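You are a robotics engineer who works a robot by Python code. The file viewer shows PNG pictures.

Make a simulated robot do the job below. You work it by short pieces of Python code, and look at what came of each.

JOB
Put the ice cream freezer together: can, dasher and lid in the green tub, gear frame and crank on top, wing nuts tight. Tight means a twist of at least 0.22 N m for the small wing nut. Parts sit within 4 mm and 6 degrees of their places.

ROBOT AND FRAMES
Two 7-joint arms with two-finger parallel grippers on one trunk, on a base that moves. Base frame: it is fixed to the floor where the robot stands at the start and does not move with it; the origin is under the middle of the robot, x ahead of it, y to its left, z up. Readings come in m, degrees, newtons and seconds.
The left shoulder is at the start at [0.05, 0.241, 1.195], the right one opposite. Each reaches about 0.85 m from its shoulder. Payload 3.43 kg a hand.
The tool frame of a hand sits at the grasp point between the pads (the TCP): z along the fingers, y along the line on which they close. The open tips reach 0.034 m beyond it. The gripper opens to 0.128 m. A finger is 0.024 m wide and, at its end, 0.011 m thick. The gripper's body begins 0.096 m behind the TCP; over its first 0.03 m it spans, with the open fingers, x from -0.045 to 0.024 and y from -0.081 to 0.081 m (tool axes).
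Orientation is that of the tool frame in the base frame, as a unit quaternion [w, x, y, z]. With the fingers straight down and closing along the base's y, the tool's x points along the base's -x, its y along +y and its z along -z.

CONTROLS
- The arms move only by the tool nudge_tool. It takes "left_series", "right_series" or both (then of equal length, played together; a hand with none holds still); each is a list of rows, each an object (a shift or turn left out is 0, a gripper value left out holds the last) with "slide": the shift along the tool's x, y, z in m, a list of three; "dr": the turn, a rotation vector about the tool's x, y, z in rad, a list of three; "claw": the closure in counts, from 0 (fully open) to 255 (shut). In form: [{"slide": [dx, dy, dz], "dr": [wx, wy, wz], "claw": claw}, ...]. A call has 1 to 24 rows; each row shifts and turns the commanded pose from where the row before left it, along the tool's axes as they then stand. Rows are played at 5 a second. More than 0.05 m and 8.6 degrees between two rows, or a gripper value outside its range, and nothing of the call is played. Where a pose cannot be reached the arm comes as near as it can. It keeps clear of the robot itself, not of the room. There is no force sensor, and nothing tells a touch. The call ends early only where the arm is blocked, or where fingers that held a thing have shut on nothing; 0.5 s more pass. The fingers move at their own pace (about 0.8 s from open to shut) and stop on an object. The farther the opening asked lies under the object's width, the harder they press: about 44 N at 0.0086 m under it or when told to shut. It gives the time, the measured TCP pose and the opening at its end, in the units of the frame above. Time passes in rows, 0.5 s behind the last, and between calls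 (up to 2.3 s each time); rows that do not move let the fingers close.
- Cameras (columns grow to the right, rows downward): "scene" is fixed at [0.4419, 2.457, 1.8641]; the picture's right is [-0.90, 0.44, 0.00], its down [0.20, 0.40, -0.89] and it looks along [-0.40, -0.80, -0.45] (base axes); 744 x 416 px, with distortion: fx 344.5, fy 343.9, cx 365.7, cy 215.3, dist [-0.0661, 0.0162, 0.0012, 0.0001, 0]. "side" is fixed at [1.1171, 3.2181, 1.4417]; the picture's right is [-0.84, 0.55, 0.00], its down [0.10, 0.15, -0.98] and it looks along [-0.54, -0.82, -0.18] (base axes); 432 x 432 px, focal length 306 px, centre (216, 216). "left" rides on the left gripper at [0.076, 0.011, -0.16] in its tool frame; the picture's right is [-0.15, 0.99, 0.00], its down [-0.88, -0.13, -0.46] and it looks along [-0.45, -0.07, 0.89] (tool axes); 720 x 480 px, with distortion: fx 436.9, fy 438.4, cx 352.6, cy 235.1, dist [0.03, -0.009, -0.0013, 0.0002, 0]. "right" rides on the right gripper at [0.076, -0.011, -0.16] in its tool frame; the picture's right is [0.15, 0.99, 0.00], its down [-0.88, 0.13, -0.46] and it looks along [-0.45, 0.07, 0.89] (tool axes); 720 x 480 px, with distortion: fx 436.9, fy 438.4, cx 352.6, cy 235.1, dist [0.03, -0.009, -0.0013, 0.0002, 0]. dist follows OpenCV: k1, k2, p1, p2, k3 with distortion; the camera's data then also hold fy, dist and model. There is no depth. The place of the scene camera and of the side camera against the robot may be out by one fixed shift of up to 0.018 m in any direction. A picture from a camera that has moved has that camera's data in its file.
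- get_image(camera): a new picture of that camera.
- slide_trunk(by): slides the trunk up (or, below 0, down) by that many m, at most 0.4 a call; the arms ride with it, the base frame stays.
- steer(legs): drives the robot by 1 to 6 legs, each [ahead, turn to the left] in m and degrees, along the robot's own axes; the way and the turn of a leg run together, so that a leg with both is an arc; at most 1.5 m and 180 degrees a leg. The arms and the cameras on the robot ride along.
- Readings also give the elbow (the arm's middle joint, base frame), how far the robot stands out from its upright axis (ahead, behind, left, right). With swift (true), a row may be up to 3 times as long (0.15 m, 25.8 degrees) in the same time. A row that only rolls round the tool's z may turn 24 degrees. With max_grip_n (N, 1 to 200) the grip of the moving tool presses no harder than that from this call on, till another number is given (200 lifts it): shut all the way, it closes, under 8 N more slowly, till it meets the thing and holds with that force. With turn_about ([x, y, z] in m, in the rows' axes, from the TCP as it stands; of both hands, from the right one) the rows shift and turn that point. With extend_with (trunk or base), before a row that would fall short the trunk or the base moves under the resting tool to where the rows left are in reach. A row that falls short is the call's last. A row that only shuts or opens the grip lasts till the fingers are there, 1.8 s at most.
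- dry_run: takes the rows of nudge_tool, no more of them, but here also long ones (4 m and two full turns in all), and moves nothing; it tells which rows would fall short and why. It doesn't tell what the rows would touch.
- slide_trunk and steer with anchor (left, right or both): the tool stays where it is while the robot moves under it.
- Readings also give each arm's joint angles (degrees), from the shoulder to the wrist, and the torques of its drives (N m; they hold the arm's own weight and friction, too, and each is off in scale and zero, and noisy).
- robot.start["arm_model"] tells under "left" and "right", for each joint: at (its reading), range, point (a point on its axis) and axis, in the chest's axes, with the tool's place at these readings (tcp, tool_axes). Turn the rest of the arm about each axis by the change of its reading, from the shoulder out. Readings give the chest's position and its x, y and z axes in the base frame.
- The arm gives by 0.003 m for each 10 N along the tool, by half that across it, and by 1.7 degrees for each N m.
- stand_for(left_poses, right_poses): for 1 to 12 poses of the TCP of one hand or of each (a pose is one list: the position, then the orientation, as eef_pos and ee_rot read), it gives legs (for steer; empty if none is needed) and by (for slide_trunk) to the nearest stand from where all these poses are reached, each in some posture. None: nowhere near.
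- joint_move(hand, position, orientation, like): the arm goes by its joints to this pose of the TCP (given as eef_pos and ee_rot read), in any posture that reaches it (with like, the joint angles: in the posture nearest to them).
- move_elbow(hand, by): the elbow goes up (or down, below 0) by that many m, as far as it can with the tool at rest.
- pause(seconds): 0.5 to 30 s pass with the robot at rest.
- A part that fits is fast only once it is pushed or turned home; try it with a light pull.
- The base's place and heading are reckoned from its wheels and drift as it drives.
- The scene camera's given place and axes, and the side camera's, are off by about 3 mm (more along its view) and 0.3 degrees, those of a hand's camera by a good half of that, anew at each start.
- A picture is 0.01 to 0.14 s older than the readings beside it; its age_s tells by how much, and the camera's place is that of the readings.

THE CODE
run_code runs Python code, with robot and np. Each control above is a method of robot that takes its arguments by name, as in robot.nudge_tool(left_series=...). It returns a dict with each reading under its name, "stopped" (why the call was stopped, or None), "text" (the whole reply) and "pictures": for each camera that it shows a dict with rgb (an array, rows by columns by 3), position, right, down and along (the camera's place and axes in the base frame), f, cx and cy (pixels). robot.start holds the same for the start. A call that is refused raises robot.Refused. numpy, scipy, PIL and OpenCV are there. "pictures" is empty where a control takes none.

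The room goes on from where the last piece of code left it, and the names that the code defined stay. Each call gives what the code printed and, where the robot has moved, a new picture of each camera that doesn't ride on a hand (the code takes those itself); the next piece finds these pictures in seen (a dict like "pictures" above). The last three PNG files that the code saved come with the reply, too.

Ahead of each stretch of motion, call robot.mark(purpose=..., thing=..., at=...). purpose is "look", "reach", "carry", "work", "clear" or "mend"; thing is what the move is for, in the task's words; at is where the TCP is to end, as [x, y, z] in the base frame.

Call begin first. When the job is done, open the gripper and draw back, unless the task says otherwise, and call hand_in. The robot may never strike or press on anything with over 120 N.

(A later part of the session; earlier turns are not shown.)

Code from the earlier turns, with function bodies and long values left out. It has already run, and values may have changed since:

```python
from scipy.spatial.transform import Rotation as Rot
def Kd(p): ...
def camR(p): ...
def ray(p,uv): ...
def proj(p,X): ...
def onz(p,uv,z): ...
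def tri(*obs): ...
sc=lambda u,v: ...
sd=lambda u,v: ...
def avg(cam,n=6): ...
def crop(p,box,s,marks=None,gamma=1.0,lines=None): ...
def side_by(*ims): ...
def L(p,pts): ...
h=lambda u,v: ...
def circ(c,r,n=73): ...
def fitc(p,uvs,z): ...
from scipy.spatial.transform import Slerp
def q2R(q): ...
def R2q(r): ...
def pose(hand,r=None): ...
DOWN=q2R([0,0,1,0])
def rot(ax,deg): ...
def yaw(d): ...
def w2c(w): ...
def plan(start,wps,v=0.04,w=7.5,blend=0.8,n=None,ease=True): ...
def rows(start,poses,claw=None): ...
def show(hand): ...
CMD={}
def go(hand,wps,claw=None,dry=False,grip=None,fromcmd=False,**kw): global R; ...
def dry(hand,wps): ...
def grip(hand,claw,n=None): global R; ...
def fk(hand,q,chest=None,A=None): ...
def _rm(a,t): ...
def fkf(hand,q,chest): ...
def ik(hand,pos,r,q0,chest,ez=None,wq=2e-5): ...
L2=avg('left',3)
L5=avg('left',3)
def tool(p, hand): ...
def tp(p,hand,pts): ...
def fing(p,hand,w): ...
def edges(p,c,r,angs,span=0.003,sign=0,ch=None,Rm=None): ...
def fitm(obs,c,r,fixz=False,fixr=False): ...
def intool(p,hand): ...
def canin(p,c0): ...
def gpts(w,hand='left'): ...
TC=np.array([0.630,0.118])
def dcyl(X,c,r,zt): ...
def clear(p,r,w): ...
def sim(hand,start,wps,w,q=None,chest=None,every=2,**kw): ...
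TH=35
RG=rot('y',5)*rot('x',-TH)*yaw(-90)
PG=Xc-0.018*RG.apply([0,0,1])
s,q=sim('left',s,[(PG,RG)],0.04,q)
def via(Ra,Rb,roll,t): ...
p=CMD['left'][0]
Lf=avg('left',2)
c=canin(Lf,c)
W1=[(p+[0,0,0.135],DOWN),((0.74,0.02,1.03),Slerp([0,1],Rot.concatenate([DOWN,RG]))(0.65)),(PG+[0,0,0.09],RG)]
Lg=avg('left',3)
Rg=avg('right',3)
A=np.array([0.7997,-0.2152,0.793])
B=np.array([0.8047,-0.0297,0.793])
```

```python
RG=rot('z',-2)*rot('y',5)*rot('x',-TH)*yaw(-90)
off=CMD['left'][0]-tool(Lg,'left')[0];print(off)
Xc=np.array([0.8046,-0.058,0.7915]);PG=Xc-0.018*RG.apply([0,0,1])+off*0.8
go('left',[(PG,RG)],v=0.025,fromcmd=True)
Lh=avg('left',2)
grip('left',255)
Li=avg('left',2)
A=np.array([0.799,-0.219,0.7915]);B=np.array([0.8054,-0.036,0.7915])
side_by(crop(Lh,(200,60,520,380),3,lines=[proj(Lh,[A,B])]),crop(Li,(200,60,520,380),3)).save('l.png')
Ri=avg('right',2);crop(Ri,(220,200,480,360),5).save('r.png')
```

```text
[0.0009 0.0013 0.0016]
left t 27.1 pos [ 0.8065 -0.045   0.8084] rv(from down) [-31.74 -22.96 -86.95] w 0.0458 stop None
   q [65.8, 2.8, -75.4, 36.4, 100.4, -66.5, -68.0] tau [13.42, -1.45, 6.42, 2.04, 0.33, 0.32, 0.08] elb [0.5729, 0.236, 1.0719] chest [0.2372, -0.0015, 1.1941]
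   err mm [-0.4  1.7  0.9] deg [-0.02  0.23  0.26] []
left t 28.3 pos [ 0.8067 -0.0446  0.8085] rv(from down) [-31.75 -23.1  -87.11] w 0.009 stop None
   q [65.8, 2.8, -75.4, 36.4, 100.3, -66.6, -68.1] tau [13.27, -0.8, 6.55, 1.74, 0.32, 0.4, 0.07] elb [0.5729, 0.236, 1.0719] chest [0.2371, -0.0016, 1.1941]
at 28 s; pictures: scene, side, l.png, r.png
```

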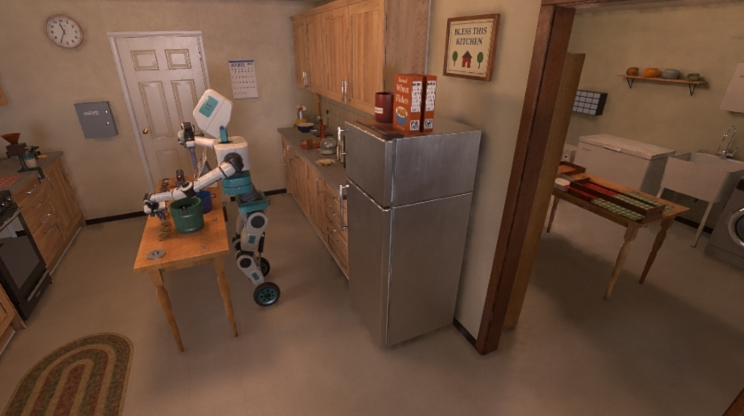

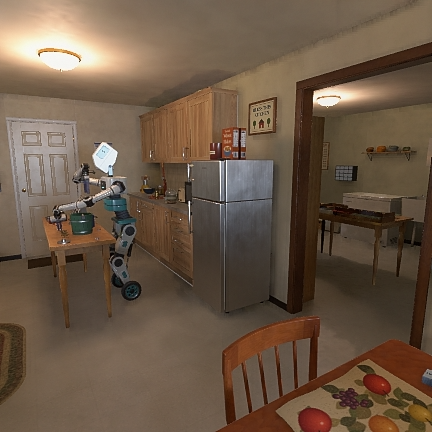

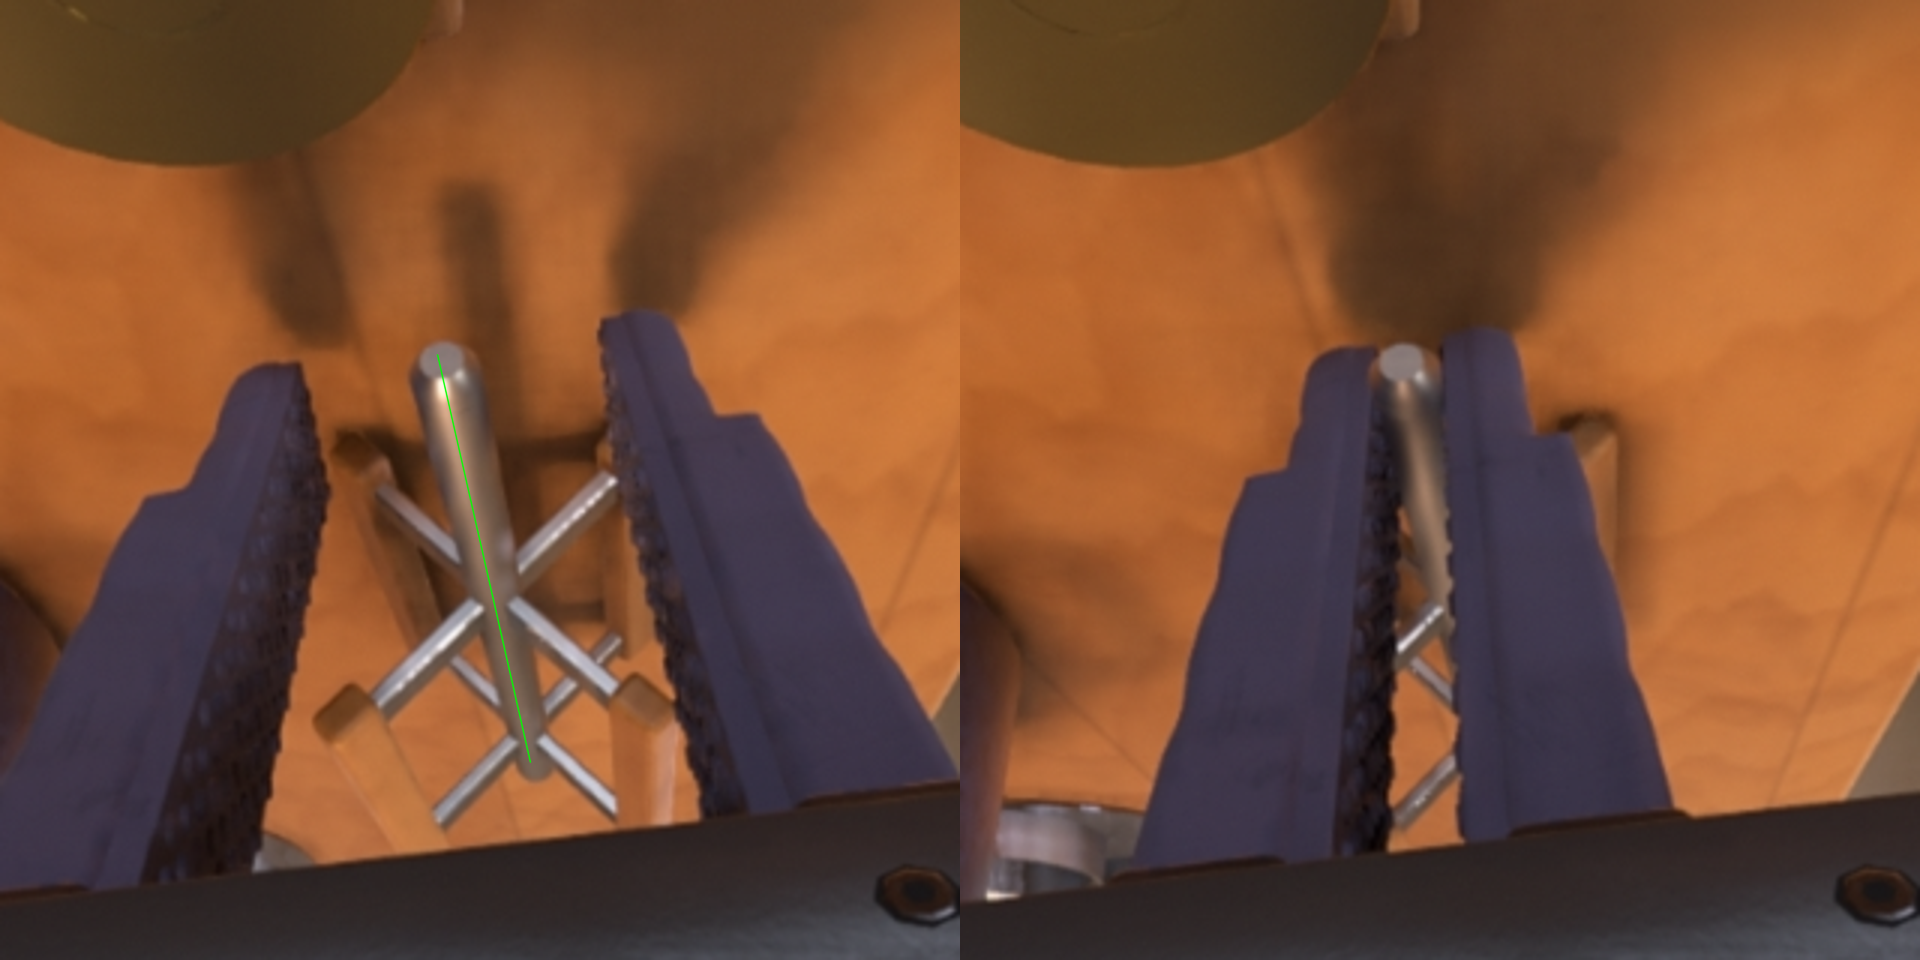

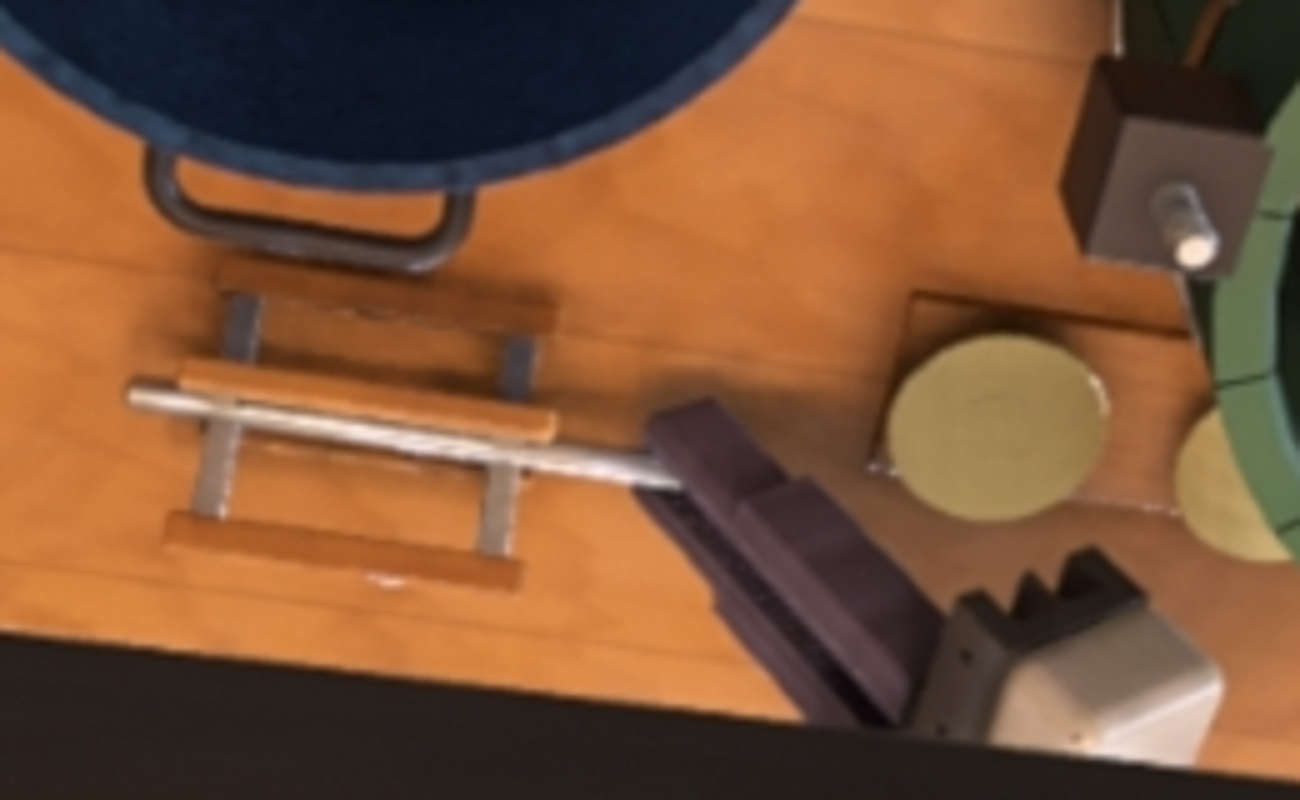

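```python
AZ=-210
RI=rot('z',AZ)*rot('x',90-TH)*yaw(-90)
PI=np.array([*TC,0.946])-0.018*RI.apply([0,0,1])
robot.mark(purpose='carry',thing='dasher',at=PI.tolist())
a,r=tool(Li,'left');Bt=r.inv().apply(B-a);At=r.inv().apply(A-a);print(Bt,At)
go('left',[(PG+[0,0,0.06],RG)],v=0.025,fromcmd=True)
Lj=avg('left',2)
side_by(crop(Li,(280,150,430,360),5),crop(Lj,(280,150,430,360),5)).save('l.png')
sl=lambda t:via(RG,RI,-157,t)
W2=[(PG+[0,0,0.11],sl(0.08)),((0.79,-0.02,1.10),sl(0.5)),(PI+[0.07,-0.04,0.195],sl(0.9)),(PI+[0,0,0.185],RI),(PI+[0,0,0.135],RI)]
ps=plan(CMD['left'],W2,w=8.2)
print(len(ps))
for p,r in ps: print(p,p+r.apply(At),p+r.apply(At*0.9+Bt*0.1))
```

```text
[ 0.0168 -0.0009  0.0081] [-0.133  -0.0012  0.1134]
left t 29.7 pos [ 0.806  -0.0461  0.8682] rv(from down) [-31.34 -22.83 -86.94] w 0.0091 stop None
   q [70.8, 7.4, -76.5, 46.8, 101.2, -69.2, -59.4] tau [14.02, -2.25, 8.31, 1.65, 0.59, 0.46, 0.03] elb [0.584, 0.26, 1.0964] chest [0.2375, -0.0007, 1.1936]
   err mm [-0.9  0.6  0.7] deg [0.32 0.1  0.38] []
23
[ 0.8069 -0.0467  0.8831] [ 0.8063 -0.2207  0.8668] [ 0.8061 -0.2024  0.8668]
[ 0.8068 -0.0465  0.909 ] [ 0.8198 -0.2199  0.8918] [ 0.818  -0.2017  0.892 ]
[ 0.8054 -0.0443  0.9337] [ 0.8335 -0.2156  0.9128] [ 0.8299 -0.1976  0.9134]
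[ 0.8034 -0.0411  0.9555] [ 0.8454 -0.2087  0.9288] [ 0.8403 -0.1912  0.9301]
[ 0.8014 -0.038   0.9772] [ 0.8563 -0.2004  0.9434] [ 0.8497 -0.1835  0.9455]
[ 0.7994 -0.0348  0.999 ] [ 0.8659 -0.1909  0.957 ] [ 0.8579 -0.1747  0.96  ]
[ 0.7974 -0.0316  1.0207] [ 0.874  -0.1802  0.9695] [ 0.8648 -0.1648  0.9736]
[ 0.7953 -0.0284  1.0424] [ 0.8803 -0.1684  0.9813] [ 0.8702 -0.1541  0.9866]
[ 0.7933 -0.0252  1.0642] [ 0.8848 -0.1558  0.9925] [ 0.8739 -0.1426  0.999 ]
[ 0.7912 -0.0219  1.0858] [ 0.8871 -0.1424  1.003 ] [ 0.8757 -0.1304  1.0108]
[ 0.786  -0.0146  1.1016] [ 0.8834 -0.1244  1.0066] [ 0.8718 -0.1136  1.0158]
[ 0.776  -0.0013  1.1087] [ 0.8713 -0.0999  1.0003] [ 0.86   -0.0903  1.011 ]
[0.7657 0.0126 1.1151] [ 0.8564 -0.0747  0.9939] [ 0.8456 -0.0664  1.006 ]
[0.7554 0.0264 1.1215] [ 0.8393 -0.0496  0.9884] [ 0.8292 -0.0426  1.0019]
[0.745  0.0403 1.1279] [ 0.8201 -0.0248  0.9841] [ 0.8109 -0.019   0.9989]
[0.7347 0.0541 1.1343] [ 0.7989 -0.0004  0.9812] [0.7909 0.0041 0.997 ]
[0.7244 0.068  1.1408] [0.776  0.0232 0.9799] [0.7694 0.0267 0.9966]
[0.7138 0.0819 1.1471] [0.7513 0.046  0.9801] [0.7463 0.0485 0.9976]
[0.6946 0.0977 1.1491] [0.7167 0.0701 0.978 ] [0.7134 0.0716 0.9959]
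[0.6626 0.1164 1.1447] [0.6683 0.0963 0.9712] [0.6668 0.0969 0.9894]
[0.6397 0.1294 1.1294] [0.6337 0.114  0.9554] [0.6336 0.1141 0.9737]
[0.6374 0.1307 1.1048] [0.6302 0.1158 0.9308] [0.6302 0.1158 0.9491]
[0.6374 0.1308 1.0913] [0.6301 0.1158 0.9173] [0.6301 0.1159 0.9356]
at 30 s; pictures: scene, side, l.png
```

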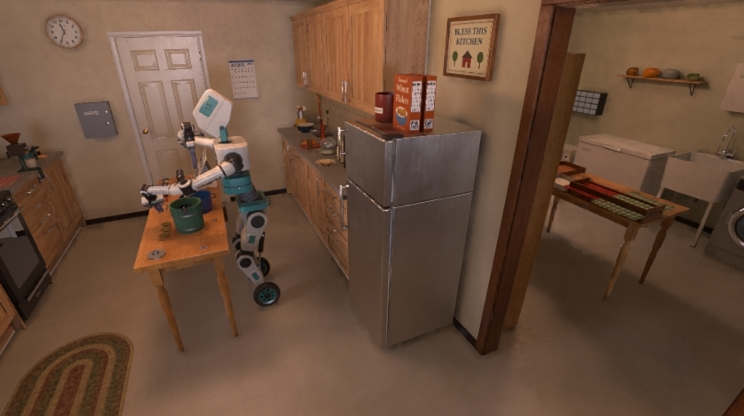

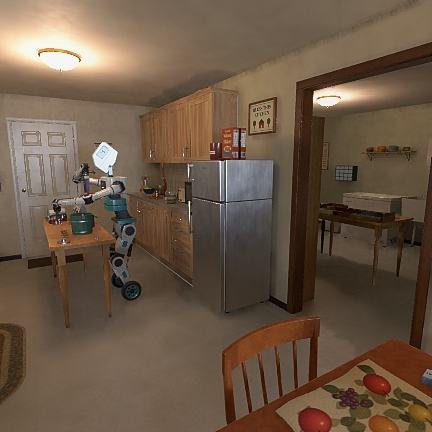

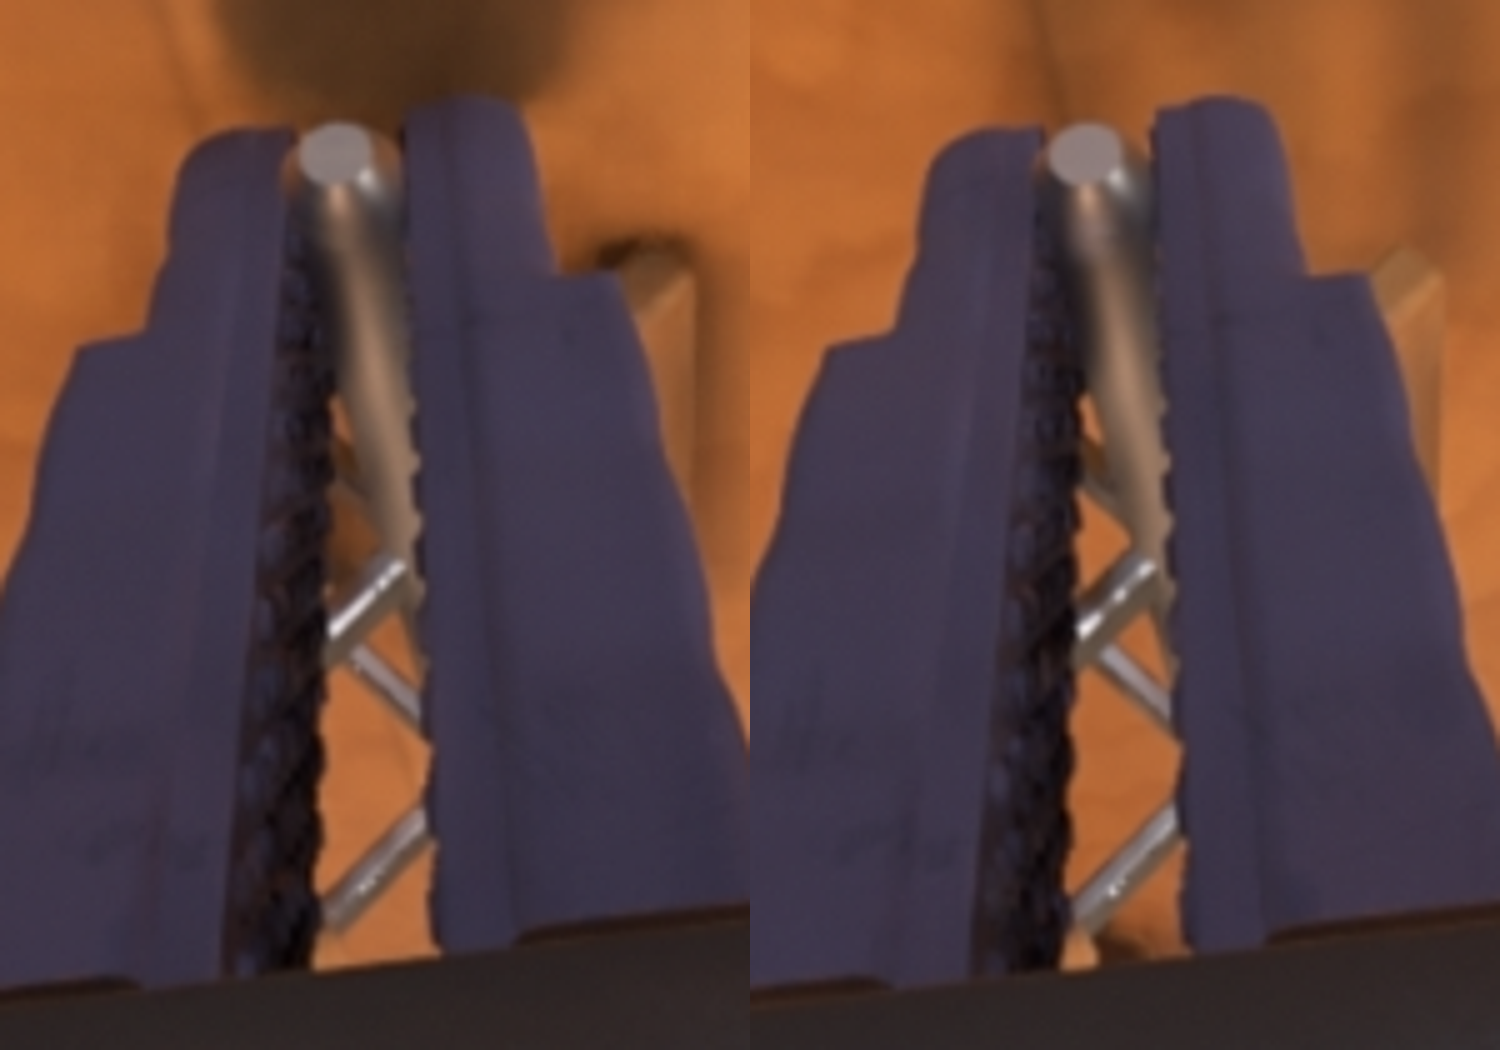

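```python
go('left',W2,w=8.2,fromcmd=True,dry=True)
go('left',W2,w=8.2,fromcmd=True)
Lk=avg('left',3);Rk=avg('right',3)
a,r=tool(Lk,'left');print(a+r.apply(At),a+r.apply(Bt))
crop(Lk,(0,0,720,480),2,gamma=.8,lines=[proj(Lk,circ((*TC,0.912),0.0478)),proj(Lk,[a+r.apply(At),a+r.apply(Bt)])]).save('l.png')
crop(Rk,(420,120,720,400),4,gamma=.8,lines=[proj(Rk,circ((*TC,0.912),0.0478)),proj(Rk,[a+r.apply(At),a+r.apply(Bt)])]).save('r.png')
```

```text
23 rows every row is in reach
left t 34.7 pos [0.6391 0.1323 1.0915] rv(from down) [-28.85  50.11  54.84] w 0.0091 stop None
   q [83.4, 52.0, -75.1, 91.9, 140.6, -88.2, 103.1] tau [10.93, 0.47, 10.14, -0.58, 0.86, 0.44, 0.06] elb [0.4918, 0.4714, 1.1769] chest [0.2374, -0.0006, 1.1934]
   err mm [1.7 1.5 0.2] deg [-0.38  0.16 -0.24] []
[0.6312 0.1149 0.9146] [0.6312 0.117  1.0977]
at 35 s; pictures: scene, side, l.png, r.png
```

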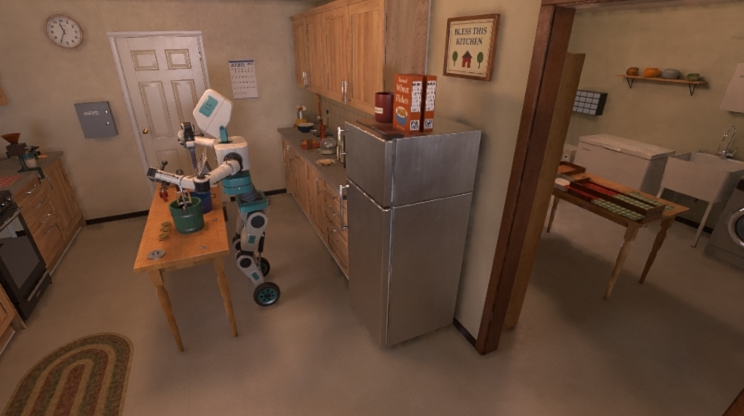

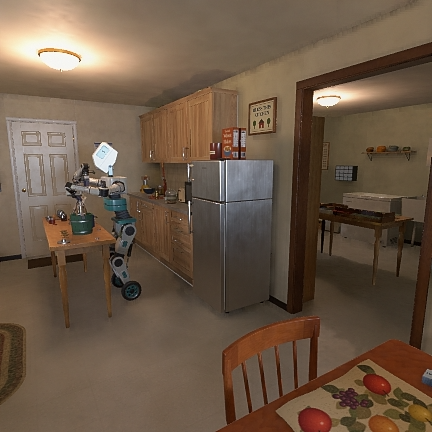

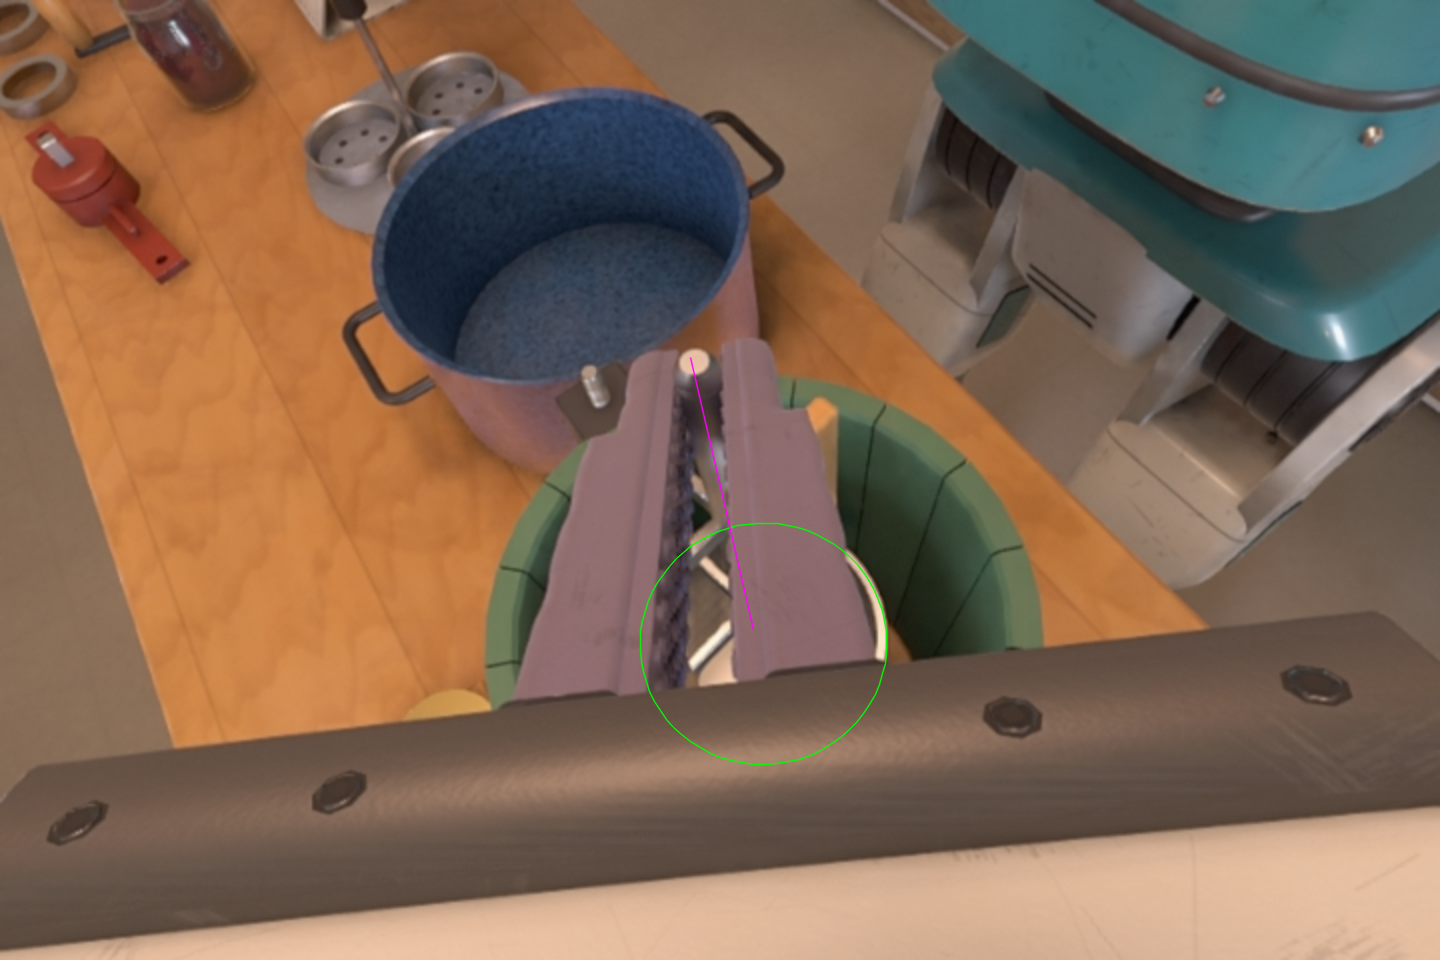

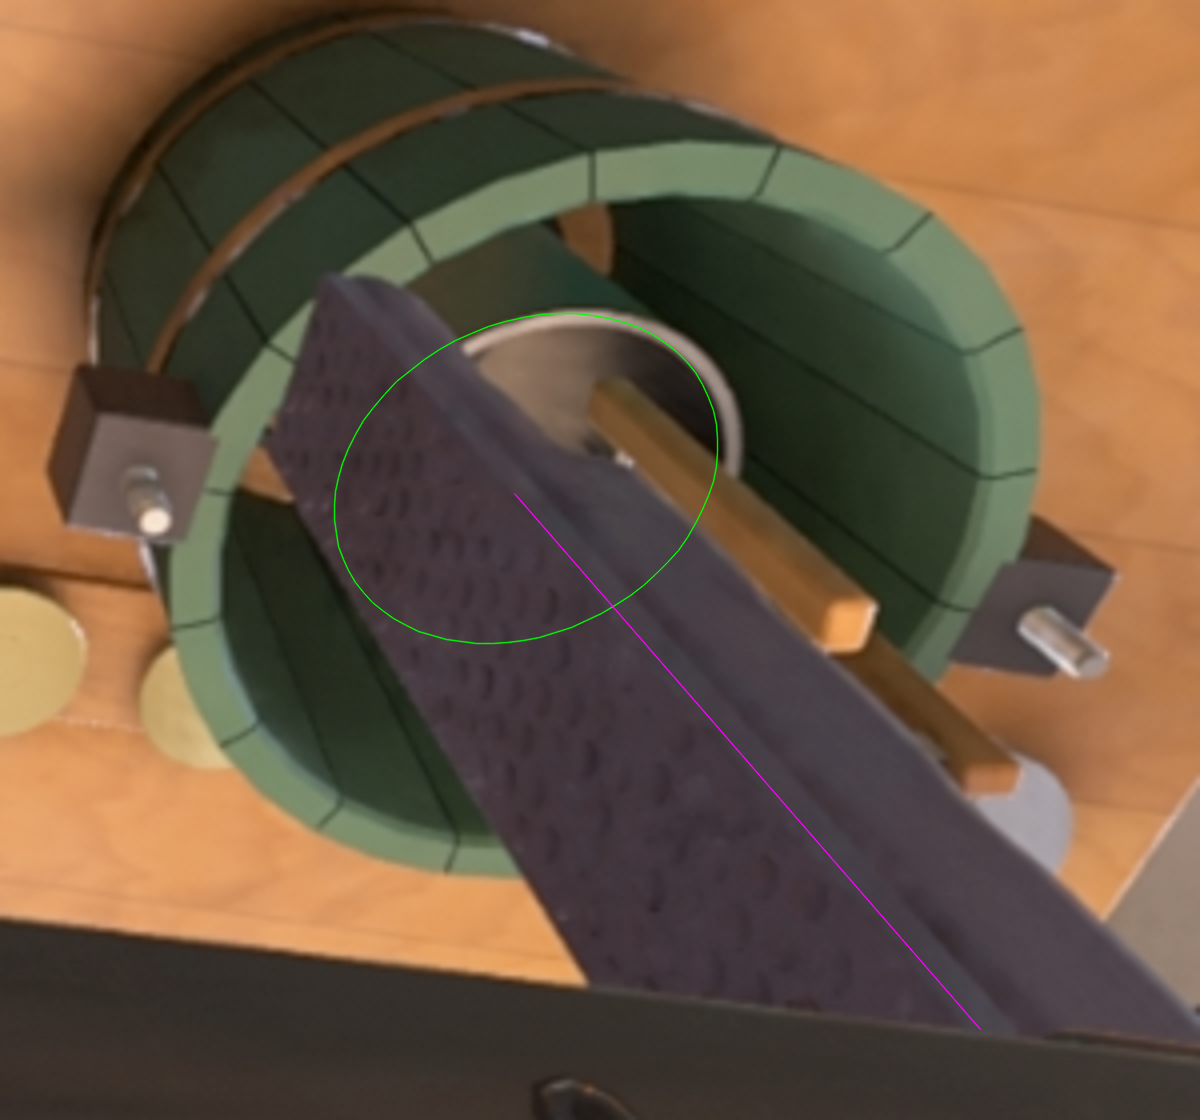

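```python
T=intool(Lh,'left')
def nearest(p,uv,X):
    o,v=ray(p,uv);return o+v*((X-o)@v)
Bt2=nearest(T,(200+441/3-.5,60+358/3-.5),Bt);At2=nearest(T,(200+535/3-.5,60+763/3-.5),At);print(Bt2,At2)
print('top tri',tri((Lh,(200+441/3-.5,60+358/3-.5)),(Lg,(290+312/5-.5,20+72/5-.5))))
a,r=tool(Lk,'left');print(a+r.apply(At2),a+r.apply(Bt2))
e=edges(Lk,(*TC,0.945),0.1,range(0,360,4),span=0.004,sign=1,ch=(1,-1,0))
e=np.array([q for q in e if (q[0]<285 and q[1]>235 and q[1]<345 and q[0]<275) or (q[0]>415 and q[1]<320)])
print(len(e),fitm([(Lk,e)],(*TC,0.945),0.1,fixz=True))
print('studR',onz(Lk,h(590,372),0.964))
e2=edges(Lk,(*TC,0.912),0.0478,range(0,360,4),span=0.002,sign=-1);e2=np.array([q for q in e2 if q[0]>428 and q[1]<325])
print(len(e2),fitm([(Lk,e2)],(*TC,0.912),0.0478,fixz=True,fixr=True))
side_by(crop(Lk,(220,160,540,380),3,marks=np.vstack([e,e2])),crop(Lk,(0,0,160,150),6)).save('l.png')
```

```text
[ 0.0164 -0.0002  0.008 ] [-0.1331  0.0002  0.1134]
top tri (array([ 0.8054, -0.0373,  0.7912]), [array([-1. , -0.1]), array([0.8, 0.1])])
[0.63   0.1157 0.9145] [0.6307 0.1177 1.0974]
33 (array([0.6304, 0.1176, 0.945 , 0.0979]), np.float64(0.00013))
studR [0.6267 0.0073 0.964 ]
12 (array([0.6286, 0.1164, 0.912 , 0.0478]), np.float64(7e-05))
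at 35 s; pictures: l.png
```

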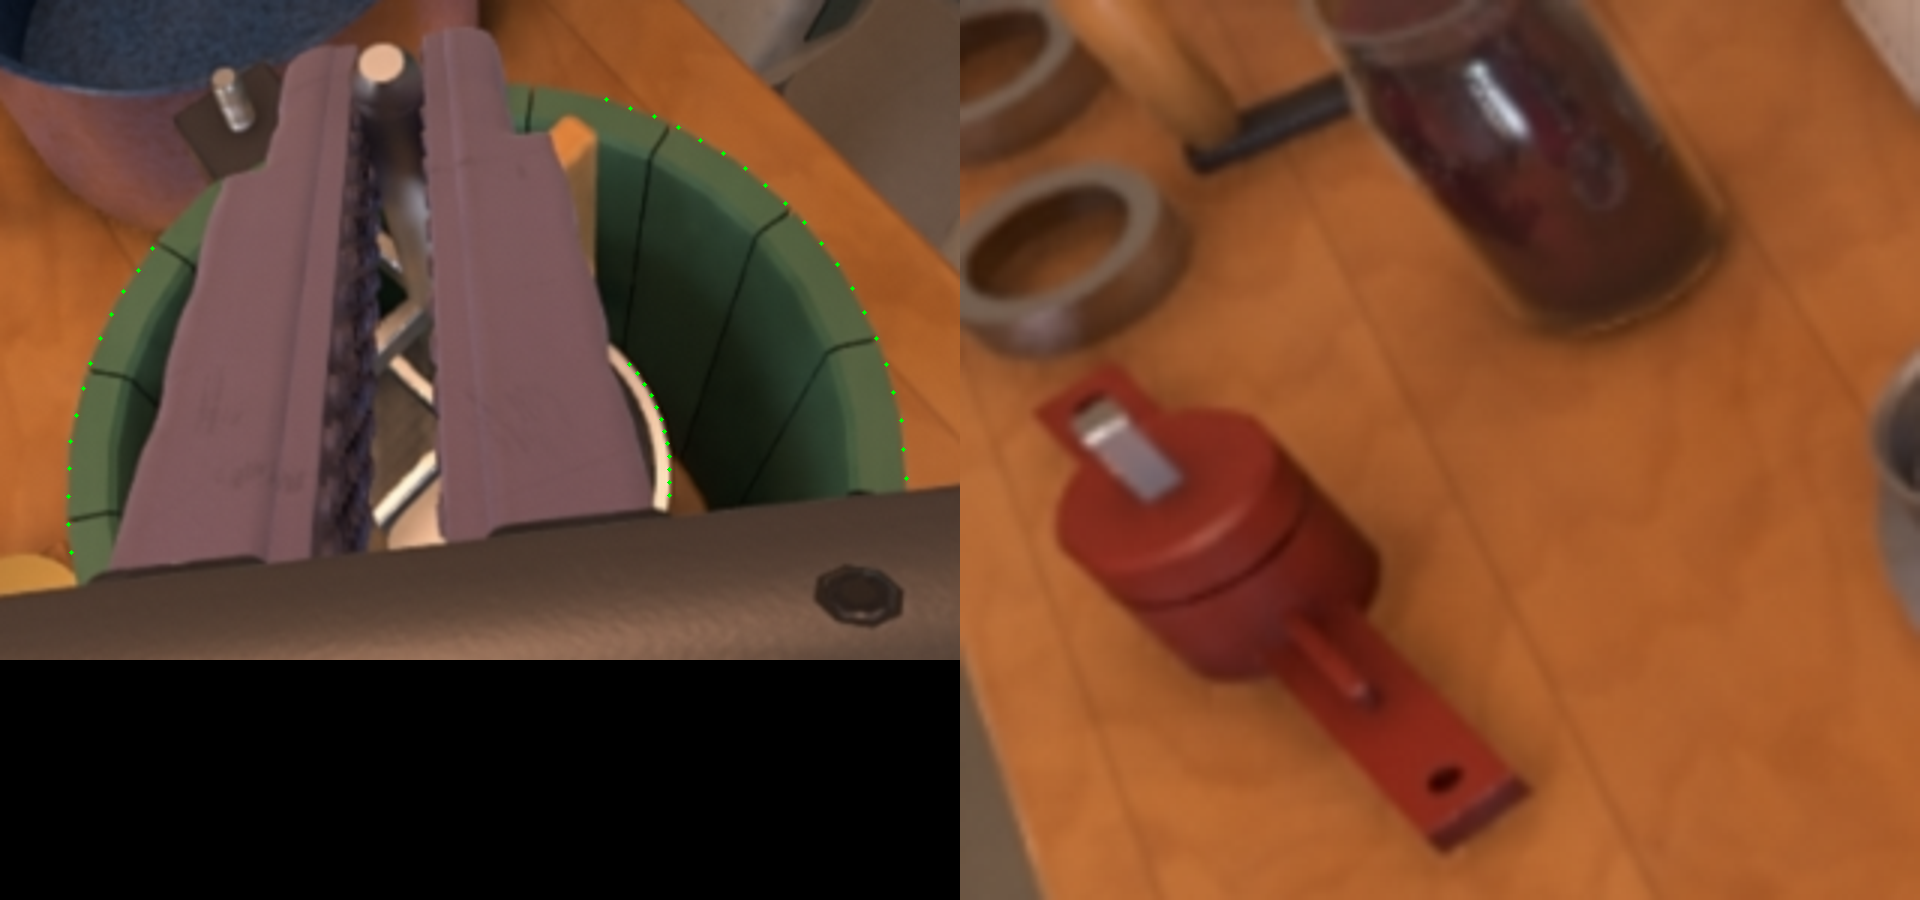

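```python
for z in (0.762,0.765,0.768,0.771):print(z,onz(L5,h(811,194),z),'can axis 0.6795,0.3629', onz(L2,h(705,231),z),'0.6857,0.4324')
p=CMD['left'][0]+[-0.0003,0.0005,0]
go('left',[(p+[0,0,-0.128],RI)],v=0.016,fromcmd=True)
Ll=avg('left',3);Rl=avg('right',2)
a,r=tool(Ll,'left');print(a+r.apply(At2),a+r.apply(Bt2))
crop(Ll,(0,0,720,480),2,gamma=.8,lines=[proj(Ll,circ((*TC,0.912),0.0478))]).save('l.png')
side_by(crop(Lk,(280,150,430,360),4),crop(Ll,(280,150,430,360),4)).save('a.png')
```

```text
0.762 [0.6797 0.3638 0.762 ] can axis 0.6795,0.3629 [0.686  0.4324 0.762 ] 0.6857,0.4324
0.765 [0.6791 0.3635 0.765 ] can axis 0.6795,0.3629 [0.6854 0.4325 0.765 ] 0.6857,0.4324
0.768 [0.6786 0.3632 0.768 ] can axis 0.6795,0.3629 [0.6848 0.4326 0.768 ] 0.6857,0.4324
0.771 [0.678  0.3629 0.771 ] can axis 0.6795,0.3629 [0.6842 0.4326 0.771 ] 0.6857,0.4324
left t 37.0 pos [0.6385 0.1323 0.9629] rv(from down) [-28.85  49.62  55.22] w 0.0091 stop None
   q [71.3, 51.4, -80.5, 90.0, 133.6, -79.9, 90.5] tau [10.52, 1.76, 10.22, 0.55, 0.85, 0.11, 0.07] elb [0.4885, 0.4685, 1.1327] chest [0.2382, -0.001, 1.1944]
   err mm [ 1.4  1.  -0.4] deg [-0.04 -0.11  0.13] []
[0.6297 0.1184 0.7871] [0.6298 0.1187 0.97  ]
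at 37 s; pictures: scene, side, l.png, a.png
```

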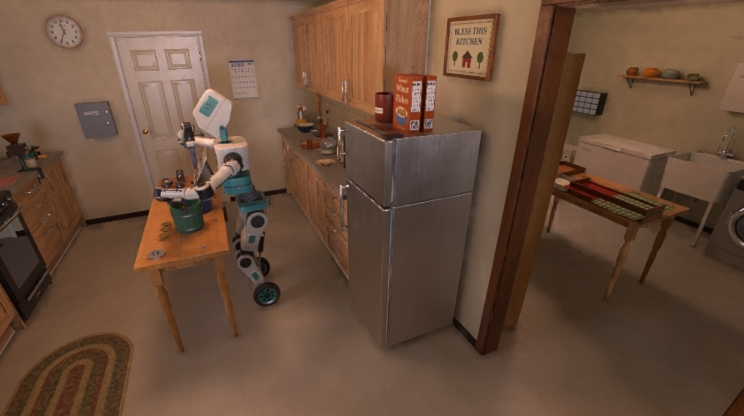

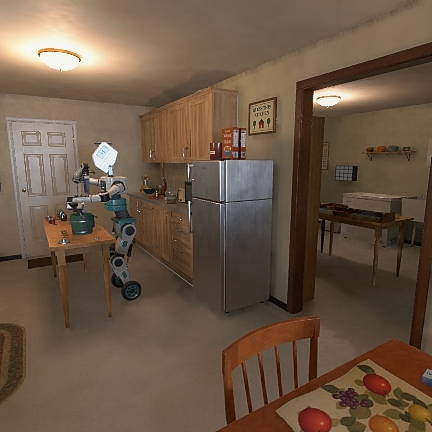

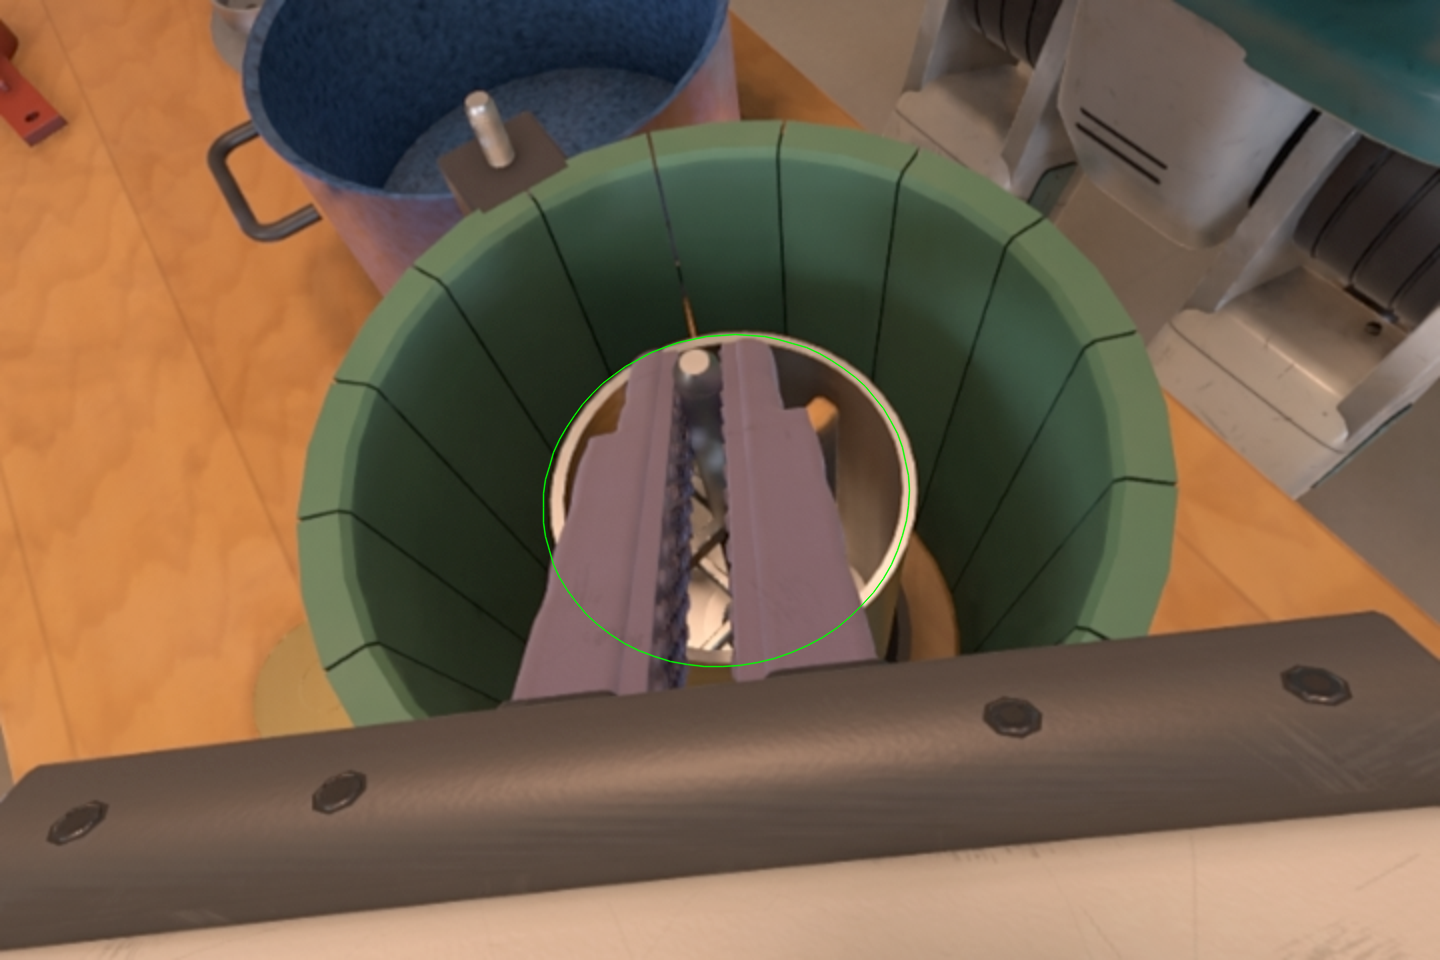

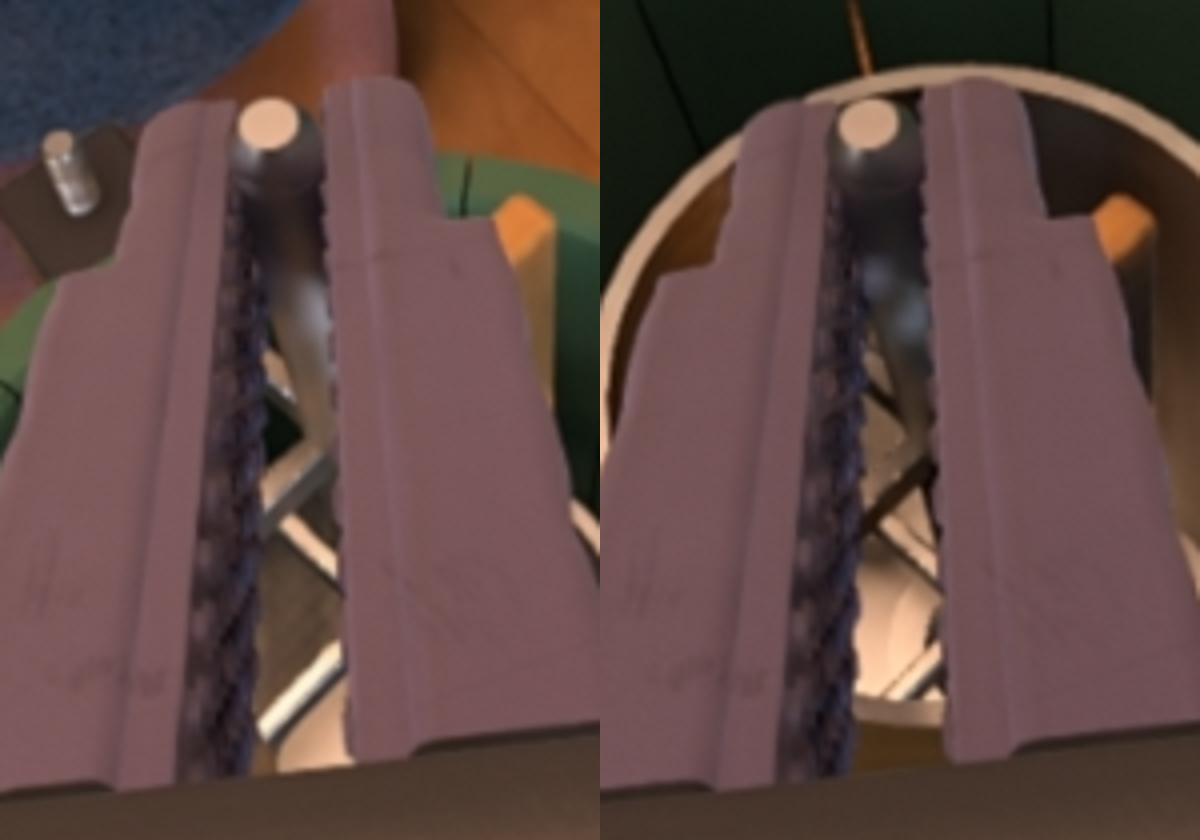

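```python
e2=edges(Ll,(TC[0]-0.002,TC[1],0.912),0.0478,range(0,360,4),span=0.002,sign=-1);e2=np.array([q for q in e2 if (q[0]>390 and q[1]<295) or (q[0]<312 and q[1]<265)])
cc,_=fitm([(Ll,e2)],(*TC,0.912),0.0478,fixz=True);print(len(e2),cc,_)
p=CMD['left'][0]+[cc[0]-0.6297,cc[1]-0.1185,-0.005]
go('left',[(p,RI)],v=0.004,fromcmd=True,ease=False)
Lm=avg('left',3)
a,r=tool(Lm,'left');print(a+r.apply(At2),a+r.apply(Bt2))
side_by(crop(Ll,(260,150,470,360),4),crop(Lm,(260,150,470,360),4)).save('a.png')
```

```text
43 [0.6279 0.1187 0.912  0.0477] 6e-05
left t 37.9 pos [0.6362 0.1327 0.9571] rv(from down) [-28.97  49.61  55.21] w 0.0091 stop None
   q [70.6, 51.7, -80.6, 90.5, 133.4, -79.4, 90.0] tau [10.04, 1.18, 10.38, 0.29, 0.91, -0.22, -0.04] elb [0.4854, 0.4712, 1.1294] chest [0.2381, -0.0011, 1.1944]
   err mm [ 0.9  1.2 -1.2] deg [-0.12 -0.16  0.17] []
[0.6274 0.1174 0.7835] [0.6272 0.1179 0.9664]
at 38 s; pictures: scene, side, a.png
```

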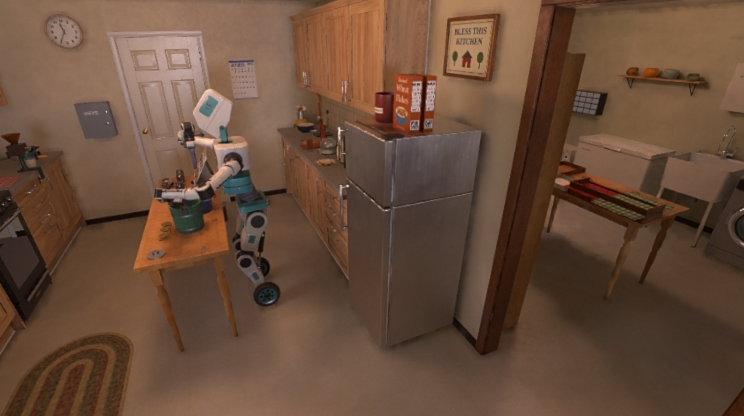

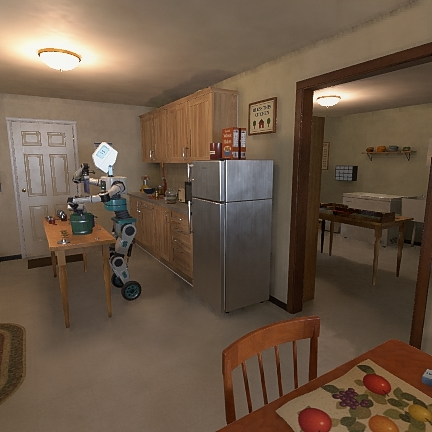

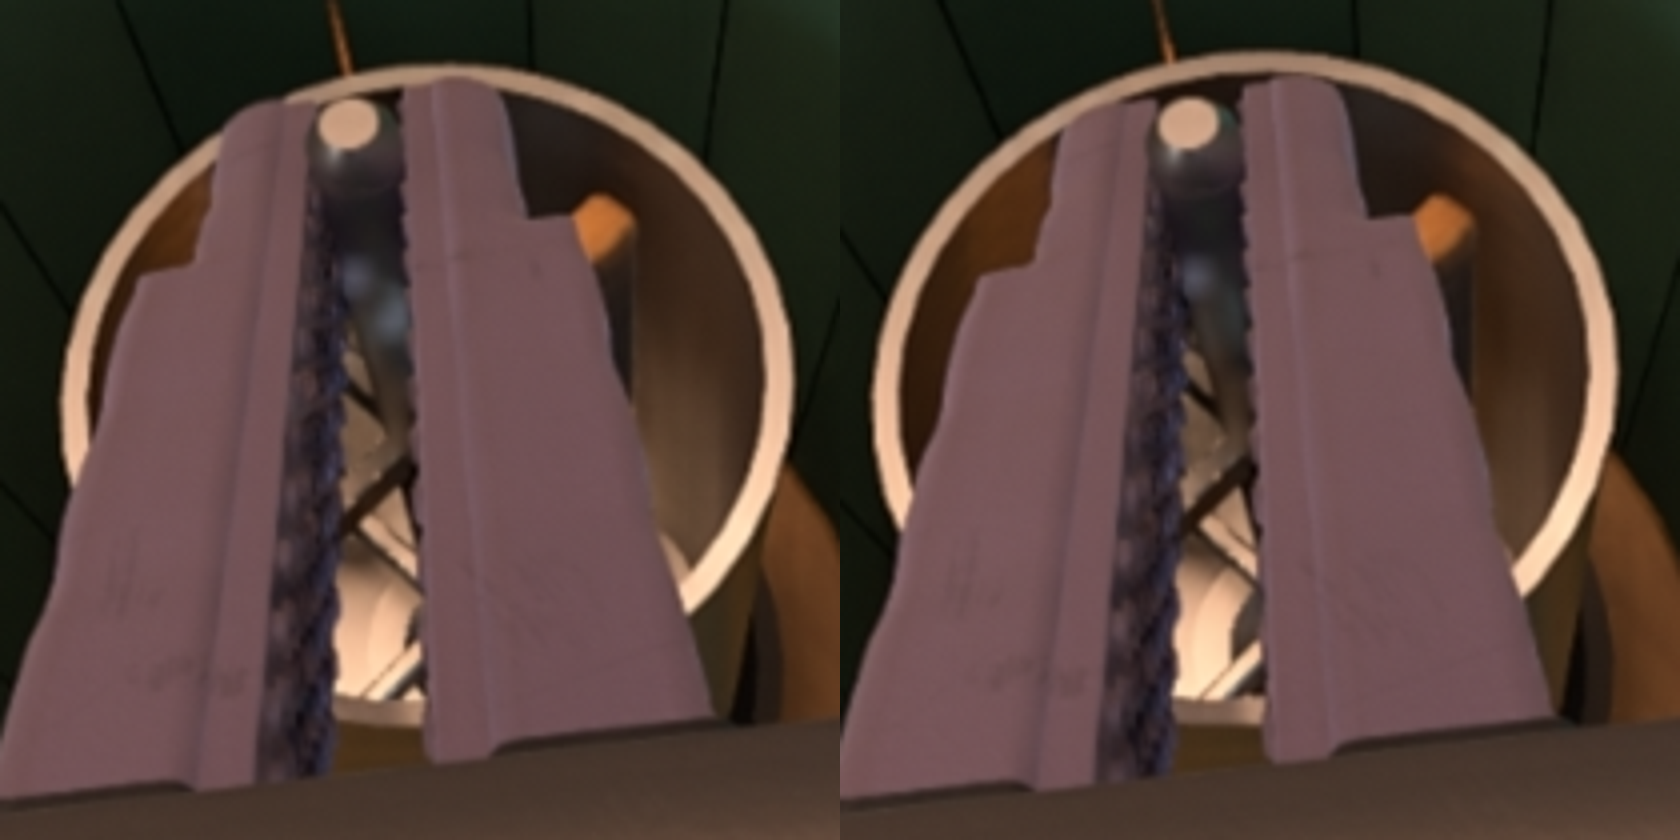

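```python
robot.mark(purpose='work',thing='dasher',at=(CMD['left'][0]+[0,0,-0.0035]).tolist())
go('left',[(CMD['left'][0]+[0,0,-0.0035],RI)],v=0.002,fromcmd=True,ease=False)
Ln=avg('left',3)
a,r=tool(Ln,'left');print(a+r.apply(At2),a+r.apply(Bt2))
def rimfit(p):
    e2=edges(p,(0.628,0.118,0.912),0.0478,range(0,360,3),span=0.002,sign=-1);e2=np.array([q for q in e2 if (q[0]>390 and q[1]<290) or (q[0]<312 and q[1]<265)])
    cc,_=fitm([(p,e2)],(*TC,0.912),0.0478,fixr=True);return cc[:3]-p['position']
for p in (Ll,Lm,Ln):print(rimfit(p))
side_by(crop(Lm,(260,150,470,360),4),crop(Ln,(260,150,470,360),4)).save('a.png')
```

```text
left t 38.5 pos [0.6364 0.1326 0.9566] rv(from down) [-28.73  49.63  55.23] w 0.0091 stop None
   q [70.5, 51.5, -80.6, 90.2, 133.3, -79.5, 90.0] tau [8.07, 0.88, 7.4, -0.29, -0.08, 0.21, -0.12] elb [0.4844, 0.4691, 1.1261] chest [0.2377, -0.0011, 1.1945]
   err mm [1.1 1.1 1.8] deg [ 0.05 -0.06  0.08] []
[0.6273 0.1174 0.783 ] [0.6273 0.1178 0.9659]
[-0.0434 -0.0955 -0.2038]
[-0.0402 -0.0963 -0.1992]
[-0.0407 -0.096  -0.1986]
at 39 s; pictures: scene, side, a.png
```

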